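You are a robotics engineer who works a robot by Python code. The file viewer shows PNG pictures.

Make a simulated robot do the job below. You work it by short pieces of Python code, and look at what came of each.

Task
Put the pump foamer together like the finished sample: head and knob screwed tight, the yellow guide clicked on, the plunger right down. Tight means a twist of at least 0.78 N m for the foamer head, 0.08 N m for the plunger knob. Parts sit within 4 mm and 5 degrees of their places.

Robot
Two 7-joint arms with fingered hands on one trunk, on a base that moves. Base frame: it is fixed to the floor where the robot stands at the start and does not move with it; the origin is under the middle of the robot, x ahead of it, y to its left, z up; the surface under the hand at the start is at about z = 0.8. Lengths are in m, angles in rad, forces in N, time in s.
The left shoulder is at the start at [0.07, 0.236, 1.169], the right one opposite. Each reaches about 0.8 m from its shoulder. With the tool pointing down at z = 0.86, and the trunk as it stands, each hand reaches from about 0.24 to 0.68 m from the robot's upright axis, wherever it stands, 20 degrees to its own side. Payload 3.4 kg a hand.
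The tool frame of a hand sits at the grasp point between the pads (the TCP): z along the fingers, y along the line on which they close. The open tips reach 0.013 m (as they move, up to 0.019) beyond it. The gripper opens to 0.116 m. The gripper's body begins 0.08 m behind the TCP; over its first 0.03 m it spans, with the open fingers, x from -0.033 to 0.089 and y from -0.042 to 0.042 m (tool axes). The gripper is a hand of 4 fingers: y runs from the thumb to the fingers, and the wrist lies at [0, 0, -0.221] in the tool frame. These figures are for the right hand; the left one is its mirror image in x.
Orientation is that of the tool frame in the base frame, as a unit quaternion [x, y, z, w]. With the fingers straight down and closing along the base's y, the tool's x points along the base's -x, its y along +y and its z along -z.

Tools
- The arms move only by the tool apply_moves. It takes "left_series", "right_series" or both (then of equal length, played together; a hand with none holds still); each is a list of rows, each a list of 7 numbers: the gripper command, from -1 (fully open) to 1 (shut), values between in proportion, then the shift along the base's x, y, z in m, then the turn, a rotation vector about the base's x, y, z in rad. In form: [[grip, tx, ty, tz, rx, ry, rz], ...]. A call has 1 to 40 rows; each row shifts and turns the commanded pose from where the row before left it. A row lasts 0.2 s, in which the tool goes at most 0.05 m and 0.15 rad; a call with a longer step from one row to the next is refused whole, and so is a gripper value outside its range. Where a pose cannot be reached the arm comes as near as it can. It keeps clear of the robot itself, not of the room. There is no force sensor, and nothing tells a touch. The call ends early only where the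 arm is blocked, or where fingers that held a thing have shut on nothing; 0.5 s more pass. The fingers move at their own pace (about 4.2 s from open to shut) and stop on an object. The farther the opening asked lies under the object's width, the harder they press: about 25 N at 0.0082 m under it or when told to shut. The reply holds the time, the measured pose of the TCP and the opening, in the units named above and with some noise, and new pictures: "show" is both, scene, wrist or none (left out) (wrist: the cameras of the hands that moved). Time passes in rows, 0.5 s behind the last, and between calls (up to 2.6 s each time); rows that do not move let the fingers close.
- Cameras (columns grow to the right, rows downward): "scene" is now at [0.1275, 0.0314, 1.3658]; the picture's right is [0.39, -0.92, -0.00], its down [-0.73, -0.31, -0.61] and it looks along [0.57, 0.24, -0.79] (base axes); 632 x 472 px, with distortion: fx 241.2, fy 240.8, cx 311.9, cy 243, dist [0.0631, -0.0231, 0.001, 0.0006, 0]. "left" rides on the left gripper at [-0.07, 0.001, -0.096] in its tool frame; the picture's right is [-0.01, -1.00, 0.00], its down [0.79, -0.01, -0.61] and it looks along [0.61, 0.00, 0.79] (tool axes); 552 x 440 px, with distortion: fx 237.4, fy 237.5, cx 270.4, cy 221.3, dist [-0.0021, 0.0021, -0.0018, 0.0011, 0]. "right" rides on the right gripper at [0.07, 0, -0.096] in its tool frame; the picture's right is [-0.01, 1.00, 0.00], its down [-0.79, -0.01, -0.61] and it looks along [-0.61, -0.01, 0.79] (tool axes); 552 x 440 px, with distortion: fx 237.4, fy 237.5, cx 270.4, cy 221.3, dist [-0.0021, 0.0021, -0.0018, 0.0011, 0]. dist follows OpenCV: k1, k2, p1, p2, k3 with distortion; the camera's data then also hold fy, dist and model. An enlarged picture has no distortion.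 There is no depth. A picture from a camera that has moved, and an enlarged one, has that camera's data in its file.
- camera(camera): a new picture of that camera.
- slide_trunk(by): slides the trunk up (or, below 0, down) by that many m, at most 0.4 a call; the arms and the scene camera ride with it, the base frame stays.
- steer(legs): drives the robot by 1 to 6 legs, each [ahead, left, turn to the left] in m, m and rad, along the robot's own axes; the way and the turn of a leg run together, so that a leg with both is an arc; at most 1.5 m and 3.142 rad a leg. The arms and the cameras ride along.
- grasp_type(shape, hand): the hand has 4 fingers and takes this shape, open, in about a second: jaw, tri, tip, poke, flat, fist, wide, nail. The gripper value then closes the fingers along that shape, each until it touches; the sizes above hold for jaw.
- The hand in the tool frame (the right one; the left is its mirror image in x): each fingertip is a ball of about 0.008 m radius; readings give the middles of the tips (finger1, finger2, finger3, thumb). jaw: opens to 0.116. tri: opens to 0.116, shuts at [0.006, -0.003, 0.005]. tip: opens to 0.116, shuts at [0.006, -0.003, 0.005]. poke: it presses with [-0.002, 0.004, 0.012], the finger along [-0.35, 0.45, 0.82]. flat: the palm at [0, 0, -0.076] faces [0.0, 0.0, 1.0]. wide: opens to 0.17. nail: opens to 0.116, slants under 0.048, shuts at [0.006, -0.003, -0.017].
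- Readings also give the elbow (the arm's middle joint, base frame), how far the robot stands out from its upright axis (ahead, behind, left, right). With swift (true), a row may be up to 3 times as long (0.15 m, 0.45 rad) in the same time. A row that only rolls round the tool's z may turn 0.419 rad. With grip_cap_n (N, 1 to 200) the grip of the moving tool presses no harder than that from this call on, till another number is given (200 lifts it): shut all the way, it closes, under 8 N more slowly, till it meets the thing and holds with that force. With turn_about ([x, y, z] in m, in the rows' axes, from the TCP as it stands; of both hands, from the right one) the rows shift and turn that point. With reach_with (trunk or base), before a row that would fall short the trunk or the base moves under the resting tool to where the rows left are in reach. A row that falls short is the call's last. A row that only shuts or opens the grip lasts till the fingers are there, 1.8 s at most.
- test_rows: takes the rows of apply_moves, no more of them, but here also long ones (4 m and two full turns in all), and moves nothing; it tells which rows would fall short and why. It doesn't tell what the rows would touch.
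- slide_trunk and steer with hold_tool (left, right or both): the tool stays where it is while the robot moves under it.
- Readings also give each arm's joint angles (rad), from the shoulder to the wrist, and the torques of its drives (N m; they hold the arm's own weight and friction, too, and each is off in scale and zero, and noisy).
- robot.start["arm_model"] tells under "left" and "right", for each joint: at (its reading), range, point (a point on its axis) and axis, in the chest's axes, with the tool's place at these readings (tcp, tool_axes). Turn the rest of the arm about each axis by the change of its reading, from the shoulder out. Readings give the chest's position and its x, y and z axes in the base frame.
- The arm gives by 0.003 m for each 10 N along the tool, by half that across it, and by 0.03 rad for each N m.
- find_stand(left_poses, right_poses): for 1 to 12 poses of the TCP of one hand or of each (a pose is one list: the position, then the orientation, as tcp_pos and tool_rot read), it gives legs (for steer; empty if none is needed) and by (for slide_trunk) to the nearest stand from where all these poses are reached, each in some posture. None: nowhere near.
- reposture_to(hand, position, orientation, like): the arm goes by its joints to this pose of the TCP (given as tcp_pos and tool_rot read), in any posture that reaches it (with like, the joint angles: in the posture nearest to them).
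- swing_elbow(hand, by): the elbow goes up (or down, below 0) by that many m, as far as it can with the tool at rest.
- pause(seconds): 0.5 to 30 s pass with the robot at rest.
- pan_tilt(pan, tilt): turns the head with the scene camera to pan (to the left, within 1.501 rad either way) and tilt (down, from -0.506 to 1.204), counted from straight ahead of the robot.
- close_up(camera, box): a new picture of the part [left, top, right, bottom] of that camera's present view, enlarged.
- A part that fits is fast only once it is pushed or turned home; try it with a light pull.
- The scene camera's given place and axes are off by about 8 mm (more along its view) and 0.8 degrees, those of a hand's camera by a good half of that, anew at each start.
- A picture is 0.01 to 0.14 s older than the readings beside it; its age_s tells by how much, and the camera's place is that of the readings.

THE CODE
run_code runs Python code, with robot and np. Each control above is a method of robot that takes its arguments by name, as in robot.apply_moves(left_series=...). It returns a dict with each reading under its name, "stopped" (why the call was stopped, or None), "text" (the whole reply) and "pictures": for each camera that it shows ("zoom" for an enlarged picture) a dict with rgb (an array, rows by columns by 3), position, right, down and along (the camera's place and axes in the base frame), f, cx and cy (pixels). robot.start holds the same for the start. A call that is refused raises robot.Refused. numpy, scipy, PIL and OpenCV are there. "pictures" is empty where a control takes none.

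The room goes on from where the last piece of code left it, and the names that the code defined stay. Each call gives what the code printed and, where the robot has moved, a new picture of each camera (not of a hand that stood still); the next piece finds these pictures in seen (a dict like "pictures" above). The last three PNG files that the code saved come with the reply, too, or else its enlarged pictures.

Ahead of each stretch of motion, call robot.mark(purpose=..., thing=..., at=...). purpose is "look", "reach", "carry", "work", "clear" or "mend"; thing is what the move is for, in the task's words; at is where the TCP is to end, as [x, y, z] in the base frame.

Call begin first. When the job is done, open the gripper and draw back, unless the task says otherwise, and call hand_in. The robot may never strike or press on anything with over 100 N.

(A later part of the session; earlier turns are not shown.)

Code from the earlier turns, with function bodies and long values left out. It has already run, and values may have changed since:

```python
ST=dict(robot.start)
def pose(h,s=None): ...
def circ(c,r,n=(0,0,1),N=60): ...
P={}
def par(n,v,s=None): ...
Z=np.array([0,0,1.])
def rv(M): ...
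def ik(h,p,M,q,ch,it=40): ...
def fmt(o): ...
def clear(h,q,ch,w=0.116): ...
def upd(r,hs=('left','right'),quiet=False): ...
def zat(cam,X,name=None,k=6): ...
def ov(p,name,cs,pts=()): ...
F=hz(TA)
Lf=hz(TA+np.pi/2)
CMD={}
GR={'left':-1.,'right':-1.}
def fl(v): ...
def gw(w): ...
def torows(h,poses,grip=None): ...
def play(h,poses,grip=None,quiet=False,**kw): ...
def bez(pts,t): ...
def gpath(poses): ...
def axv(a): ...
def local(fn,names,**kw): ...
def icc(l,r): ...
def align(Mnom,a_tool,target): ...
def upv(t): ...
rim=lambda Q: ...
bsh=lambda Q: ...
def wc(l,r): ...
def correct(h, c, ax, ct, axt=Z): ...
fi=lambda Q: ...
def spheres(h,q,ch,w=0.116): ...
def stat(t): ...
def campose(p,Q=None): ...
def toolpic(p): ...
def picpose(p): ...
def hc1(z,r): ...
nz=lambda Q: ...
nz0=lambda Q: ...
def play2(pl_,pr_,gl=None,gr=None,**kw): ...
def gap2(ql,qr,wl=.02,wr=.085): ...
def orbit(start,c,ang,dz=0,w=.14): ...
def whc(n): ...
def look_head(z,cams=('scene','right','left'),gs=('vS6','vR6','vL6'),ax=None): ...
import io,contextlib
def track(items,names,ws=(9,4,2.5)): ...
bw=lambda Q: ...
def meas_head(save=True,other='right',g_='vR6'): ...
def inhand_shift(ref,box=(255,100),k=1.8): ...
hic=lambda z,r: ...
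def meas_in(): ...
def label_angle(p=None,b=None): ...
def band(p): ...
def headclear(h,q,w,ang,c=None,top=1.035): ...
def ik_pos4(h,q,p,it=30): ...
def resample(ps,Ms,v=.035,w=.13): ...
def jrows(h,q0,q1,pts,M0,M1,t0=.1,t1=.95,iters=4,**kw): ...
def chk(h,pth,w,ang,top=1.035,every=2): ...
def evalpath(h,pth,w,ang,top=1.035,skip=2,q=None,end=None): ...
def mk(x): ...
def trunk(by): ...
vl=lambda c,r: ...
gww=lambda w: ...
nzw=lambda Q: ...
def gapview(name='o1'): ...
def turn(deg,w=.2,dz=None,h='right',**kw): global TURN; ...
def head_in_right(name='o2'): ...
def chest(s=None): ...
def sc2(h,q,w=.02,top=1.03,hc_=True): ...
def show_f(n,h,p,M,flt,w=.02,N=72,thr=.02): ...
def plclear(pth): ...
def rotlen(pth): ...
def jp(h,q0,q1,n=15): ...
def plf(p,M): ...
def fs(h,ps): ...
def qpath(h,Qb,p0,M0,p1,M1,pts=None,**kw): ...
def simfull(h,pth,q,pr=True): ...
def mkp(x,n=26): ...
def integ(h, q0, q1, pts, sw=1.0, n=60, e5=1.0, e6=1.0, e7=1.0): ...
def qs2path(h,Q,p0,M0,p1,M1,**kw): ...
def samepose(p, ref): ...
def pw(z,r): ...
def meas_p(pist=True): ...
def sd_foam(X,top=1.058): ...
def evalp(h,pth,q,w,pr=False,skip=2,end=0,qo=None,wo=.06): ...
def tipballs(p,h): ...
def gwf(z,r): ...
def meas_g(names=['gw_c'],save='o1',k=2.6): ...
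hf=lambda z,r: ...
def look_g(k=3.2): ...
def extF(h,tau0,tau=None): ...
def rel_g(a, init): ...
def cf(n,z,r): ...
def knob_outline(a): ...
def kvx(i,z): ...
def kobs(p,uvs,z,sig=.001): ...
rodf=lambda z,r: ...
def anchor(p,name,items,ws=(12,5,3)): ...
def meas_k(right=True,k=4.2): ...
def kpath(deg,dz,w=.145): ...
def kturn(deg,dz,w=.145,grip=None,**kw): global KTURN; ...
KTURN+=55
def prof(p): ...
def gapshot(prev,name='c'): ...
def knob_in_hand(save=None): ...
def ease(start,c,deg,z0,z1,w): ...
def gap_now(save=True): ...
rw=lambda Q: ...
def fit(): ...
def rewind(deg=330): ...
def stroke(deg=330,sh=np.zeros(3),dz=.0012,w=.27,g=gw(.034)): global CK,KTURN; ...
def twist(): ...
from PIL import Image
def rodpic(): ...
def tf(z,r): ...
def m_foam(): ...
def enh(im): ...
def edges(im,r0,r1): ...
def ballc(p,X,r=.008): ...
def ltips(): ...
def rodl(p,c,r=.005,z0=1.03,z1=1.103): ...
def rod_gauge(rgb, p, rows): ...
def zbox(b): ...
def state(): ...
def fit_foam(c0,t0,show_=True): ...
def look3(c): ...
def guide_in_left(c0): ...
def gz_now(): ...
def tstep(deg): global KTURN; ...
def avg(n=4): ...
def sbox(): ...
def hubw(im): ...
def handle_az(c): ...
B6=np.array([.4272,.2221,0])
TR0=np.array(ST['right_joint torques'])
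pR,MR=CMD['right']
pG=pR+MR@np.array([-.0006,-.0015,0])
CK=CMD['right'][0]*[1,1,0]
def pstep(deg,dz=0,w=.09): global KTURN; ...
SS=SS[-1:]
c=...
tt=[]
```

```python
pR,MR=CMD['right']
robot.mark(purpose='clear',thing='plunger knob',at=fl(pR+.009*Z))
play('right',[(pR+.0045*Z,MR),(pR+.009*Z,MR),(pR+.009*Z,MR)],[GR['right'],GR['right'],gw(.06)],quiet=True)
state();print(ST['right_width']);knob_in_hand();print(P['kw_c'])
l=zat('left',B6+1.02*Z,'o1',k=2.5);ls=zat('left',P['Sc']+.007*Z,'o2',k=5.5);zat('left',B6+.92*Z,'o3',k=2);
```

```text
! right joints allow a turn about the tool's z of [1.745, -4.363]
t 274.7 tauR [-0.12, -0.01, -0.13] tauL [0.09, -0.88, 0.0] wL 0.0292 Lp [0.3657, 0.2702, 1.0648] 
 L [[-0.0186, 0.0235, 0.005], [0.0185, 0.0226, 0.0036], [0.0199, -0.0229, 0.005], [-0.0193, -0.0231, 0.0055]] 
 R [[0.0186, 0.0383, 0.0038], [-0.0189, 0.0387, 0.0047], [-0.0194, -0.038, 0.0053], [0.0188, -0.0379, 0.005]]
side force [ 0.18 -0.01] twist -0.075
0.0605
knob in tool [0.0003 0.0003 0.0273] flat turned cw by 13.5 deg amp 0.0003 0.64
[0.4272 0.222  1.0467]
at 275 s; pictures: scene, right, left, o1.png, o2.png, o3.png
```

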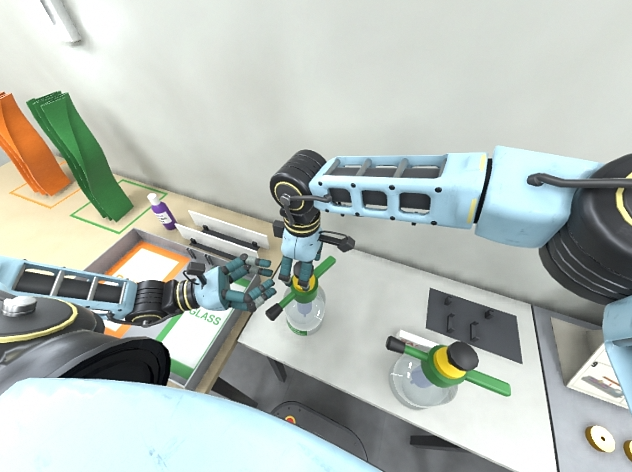

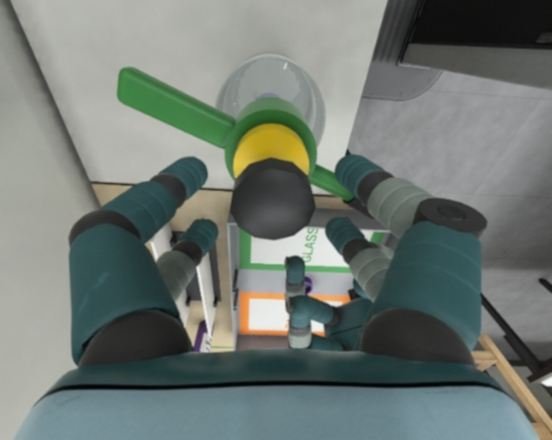

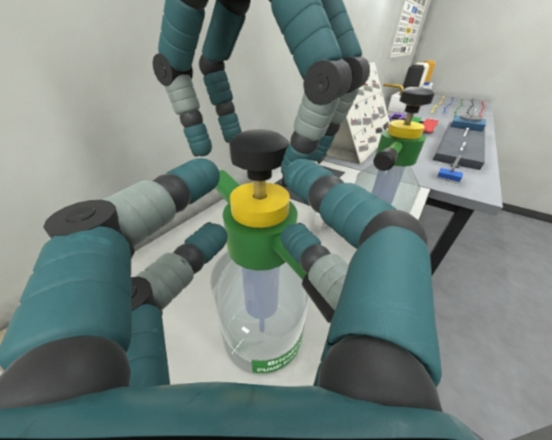

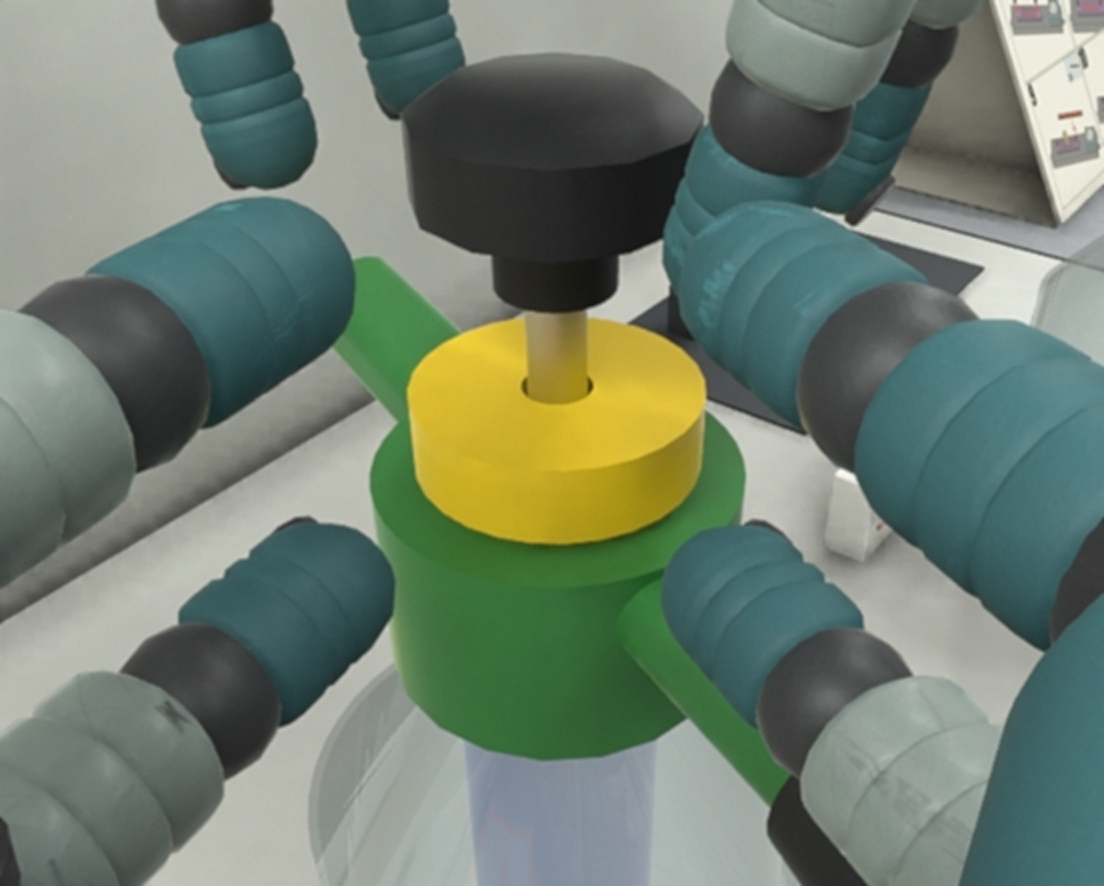

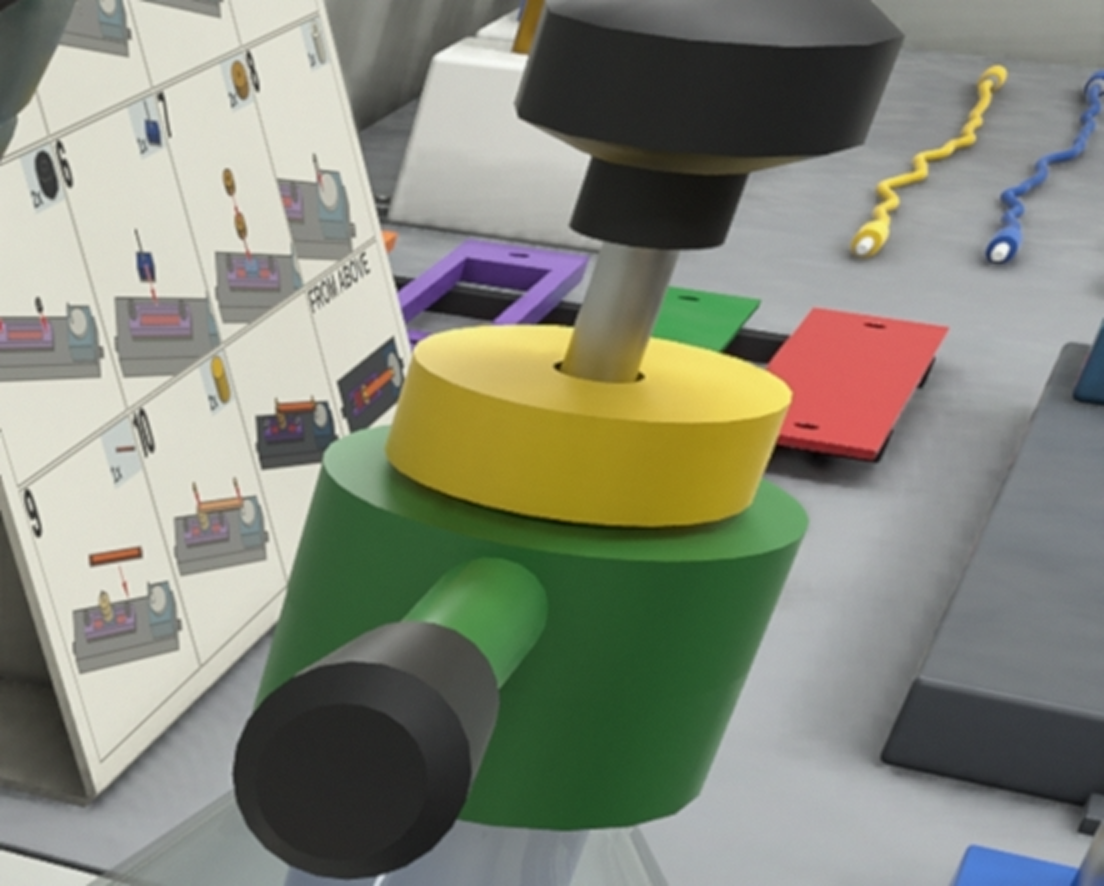

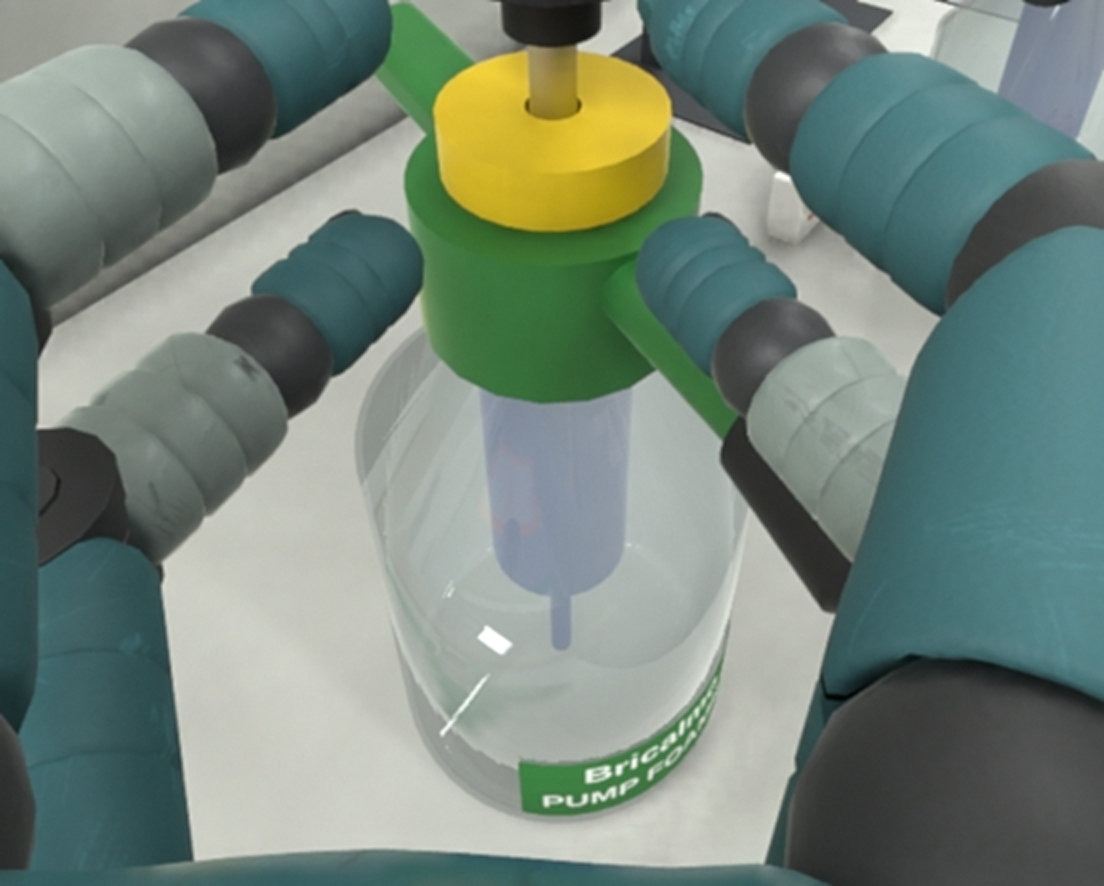

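```python
def stack(p,c0,name,rng_top):
    par('Vc',c0,np.array([.01,.01,.002]))
    for k,v in(('Vgt',.0165),('Vgb',.002),('Vhb',-.04),('Vsh',.035)): par(k,v,.01)
    items=[(p,cf('V',None,.0329),[(-175,-5)],.0005),(p,cf('V','gt',.0249),rng_top,.0005),(p,cf('V','gb',.0249),[(-160,-20)],.0005),(p,cf('V','sh',.01),[(-160,-20)],.0005)]
    track(items,['Vc'],(14,8));e=track(items,['Vc','Vgt','Vgb','Vsh'],(7,4,3))
    print(name,e,P['Vc'],{k:round(float(P[k]),4) for k in('Vgt','Vgb','Vsh')})
    ov(p,name,[circ(P['Vc']+z*Z,r,Z,60) for z,r in((0,.033),(P['Vgt'],.025),(P['Vgb'],.025),(P['Vsh'],.01),(-.04,.033))])
stack(l,B6+1.0133*Z,'o1',[(-180,60),(120,180)]);stack(ls,P['Sc'].copy(),'o2',[(-180,60),(120,180)])
print('handle',handle_az(B6),'moved',np.linalg.norm(B6[:2]-P['b0']))
pR,MR=CMD['right'];pL,ML=CMD['left']
sr=[.1,.35,.65,.9,1.]
pr_=[(pR+.12*t*Z-.05*max(0,(t-.35)/.65)**1.3*Lf,MR) for t in sr];pl_=[(pL+t*(.07*Lf-.01*F+.04*Z),ML) for t in sr]
ql=np.array(ST['left_joint angles']);qr=np.array(ST['right_joint angles'])
for (a_,A),(b_,B_) in zip(pl_,pr_):
    ql,e=ik('left',a_,A,ql,chest(),30);qr,e2=ik('right',b_,B_,qr,chest(),30);print(round(gap2(ql,qr,.03,.06),3),np.round(ql,2),fmt(clear('left',ql,chest(),.06)),'|',fmt(clear('right',qr,chest(),.08)))
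print(robot.test_rows(left_series=torows('left',pl_),right_series=torows('right',pr_))['text'])
```

```text
o1 1.58 [0.4261 0.2219 1.0153] {'Vgt': 0.0162, 'Vgb': 0.0021, 'Vsh': 0.035}
o2 0.39 [ 0.4617 -0.0885  1.016 ] {'Vgt': 0.0162, 'Vgb': 0.0022, 'Vsh': 0.0348}
handle -6.555183643929799 moved 0.02692832762518796
0.027 [ 0.74  1.74 -1.83  2.22 -2.44 -0.88 -1.5 ] sam 0.238 tab 0.203 roo 0.139 bot 0.154 bod 0.128 | sam 0.181 tab 0.344 roo 0.249 bot 0.151 bod 0.110
0.044 [ 0.74  1.8  -1.81  2.22 -2.49 -0.92 -1.42] sam 0.257 tab 0.213 roo 0.147 bot 0.172 bod 0.131 | sam 0.195 tab 0.374 roo 0.249 bot 0.181 bod 0.107
0.087 [ 0.74  1.88 -1.79  2.21 -2.54 -0.97 -1.33] sam 0.280 tab 0.225 roo 0.159 bot 0.195 bod 0.139 | sam 0.200 tab 0.410 roo 0.249 bot 0.217 bod 0.114
0.13 [ 0.73  1.93 -1.77  2.19 -2.57 -1.02 -1.27] sam 0.300 tab 0.235 roo 0.169 bot 0.214 bod 0.148 | sam 0.206 tab 0.440 roo 0.249 bot 0.247 bod 0.118
0.148 [ 0.73  1.95 -1.76  2.19 -2.58 -1.04 -1.25] sam 0.308 tab 0.239 roo 0.173 bot 0.222 bod 0.151 | sam 0.209 tab 0.452 roo 0.249 bot 0.259 bod 0.120
every row is in reach
left fingertips at the last pose, as now bent (base frame): [[0.353, 0.349, 1.124], [0.353, 0.35, 1.086], [0.325, 0.313, 1.086], [0.325, 0.313, 1.124]]
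right fingertips at the last pose, as now bent (base frame): [[0.413, 0.143, 1.19], [0.398, 0.178, 1.189], [0.471, 0.207, 1.189], [0.484, 0.171, 1.189]]
at 275 s; pictures: scene, o1.png, o2.png
```

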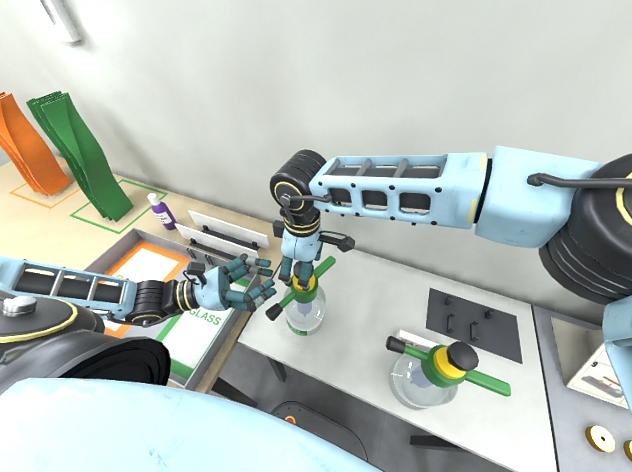

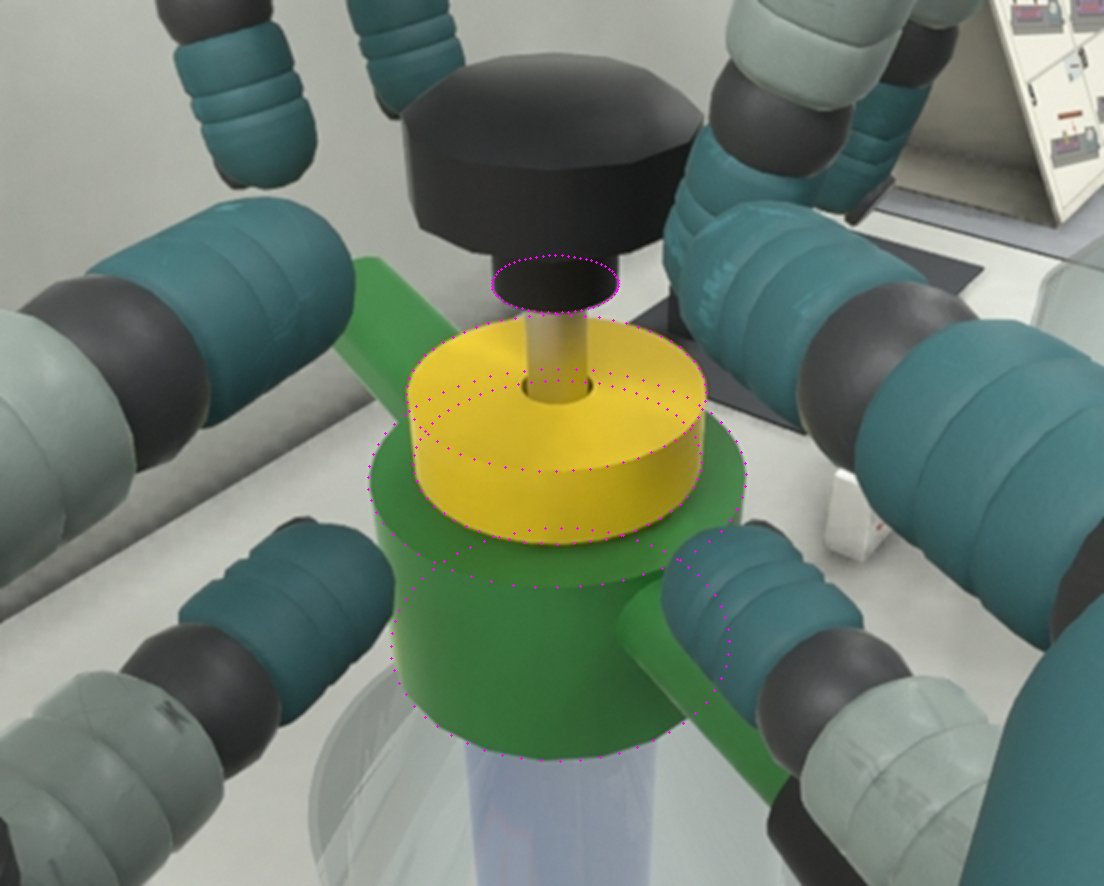

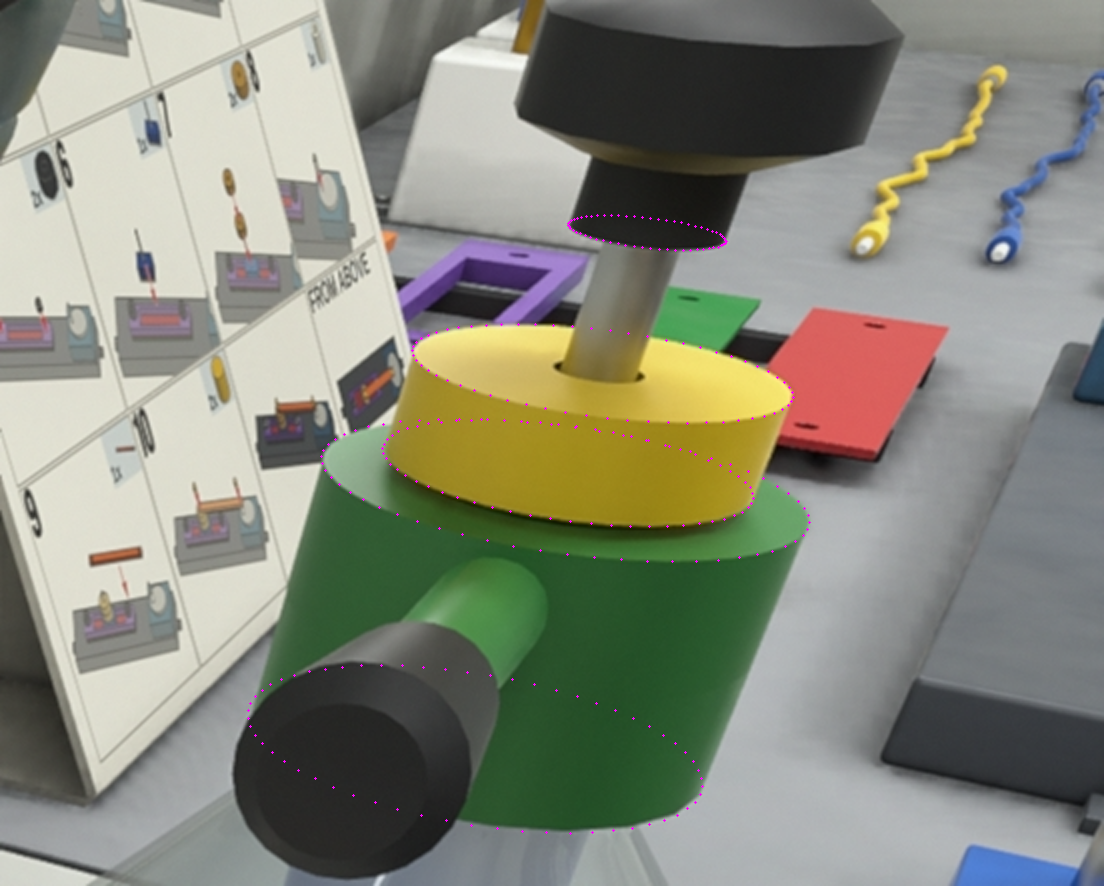

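```python
robot.mark(purpose='clear',thing='pump foamer',at=fl(pr_[-1][0]))
play2(pl_,pr_,-1.,-1.)
zat('scene',(B6+P['Sc']*[1,1,0])/2+.95*Z,'o1',k=2);zat('left',B6+.98*Z,'o2',k=2);print(handle_az(B6))
```

```text
! left joints allow a turn about the tool's z of [1.92, -4.538]
! right joints allow a turn about the tool's z of [2.094, -4.363]
t 276.4 left p [0.3378 0.3351 1.1049] T [0.4191 0.2253 1.1049] z [ 0.791 -0.611 -0.001] x [-0.002 -0.001 -1.   ] w 0.1156 
   q [0.77, 1.95, -1.789, 2.182, -2.602, -1.031, -1.23] elbT [0.122 0.45  1.361] tau [0.64, 7.2, 3.36, 1.61, 0.3, -0.78, -0.04]
t 276.4 right p [0.4426 0.177  1.1955] T [0.4746 0.044  1.1955] z [-0.005  0.003 -1.   ] x [ 0.364 -0.931 -0.005] w 0.115 
   q [2.063, -0.021, -1.716, 1.497, -1.063, 1.463, 1.351] elbT [ 0.408 -0.26   1.435] tau [11.43, 3.85, 4.87, -2.05, -0.06, 0.08, -0.04]
  err left [ 0.0028  0.0002 -0.0009] [-0.0009  0.0018 -0.0034] chest z 1.3087
  clr sam 0.295 tab 0.238 roo 0.172 bot 0.222 bod 0.138
  err right [0.001  0.0012 0.0012] [ 0.0034  0.005  -0.0024] chest z 1.3087
  clr sam 0.210 tab 0.453 roo 0.240 bot 0.260 bod 0.119
-4.329217494793216
at 276 s; pictures: scene, right, left, o1.png, o2.png
```

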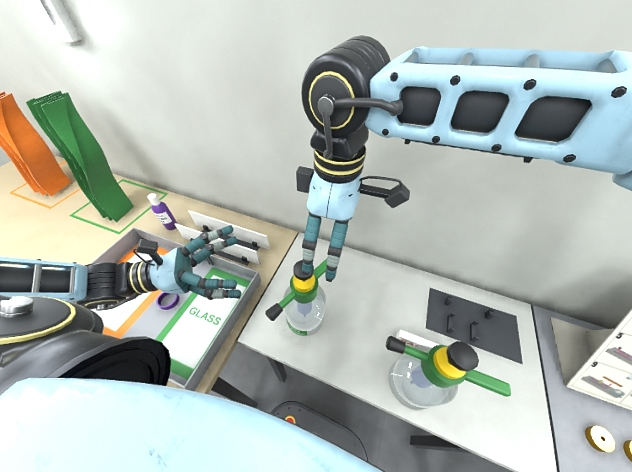

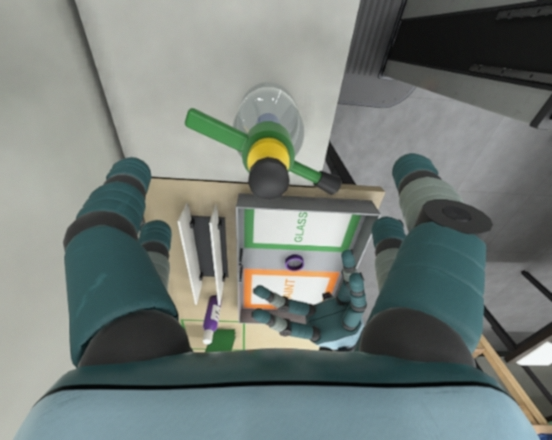

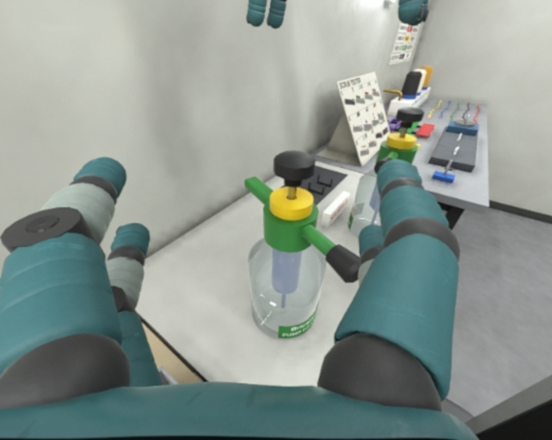

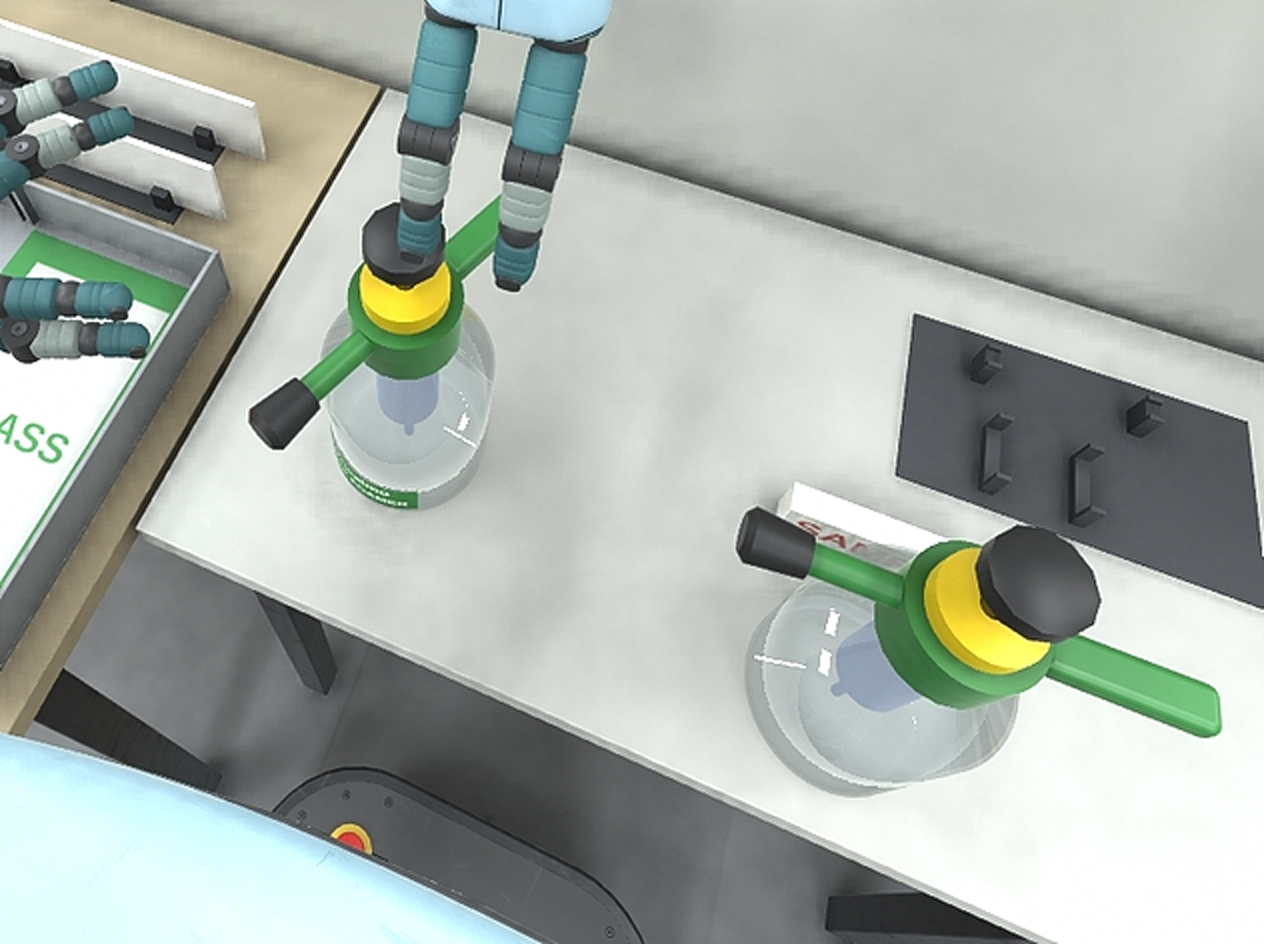

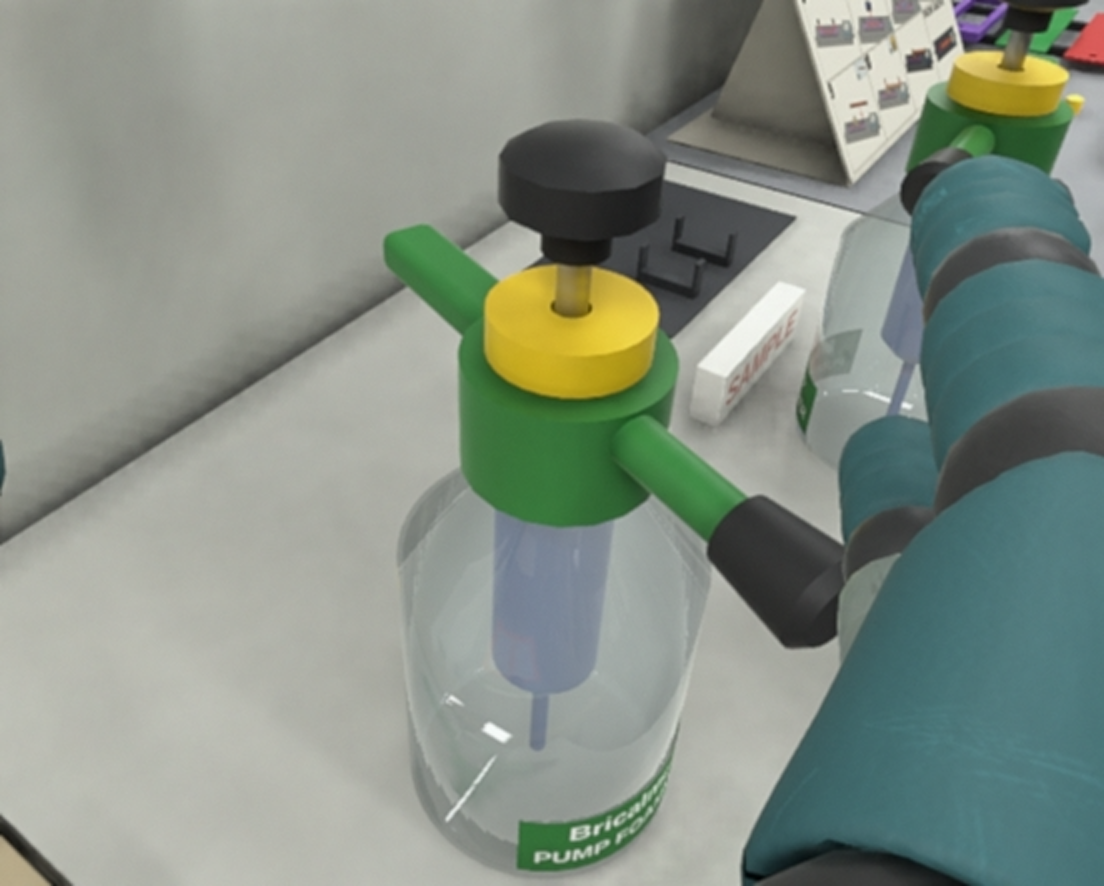

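Request:
hand_in()

```text
Handed in.
```

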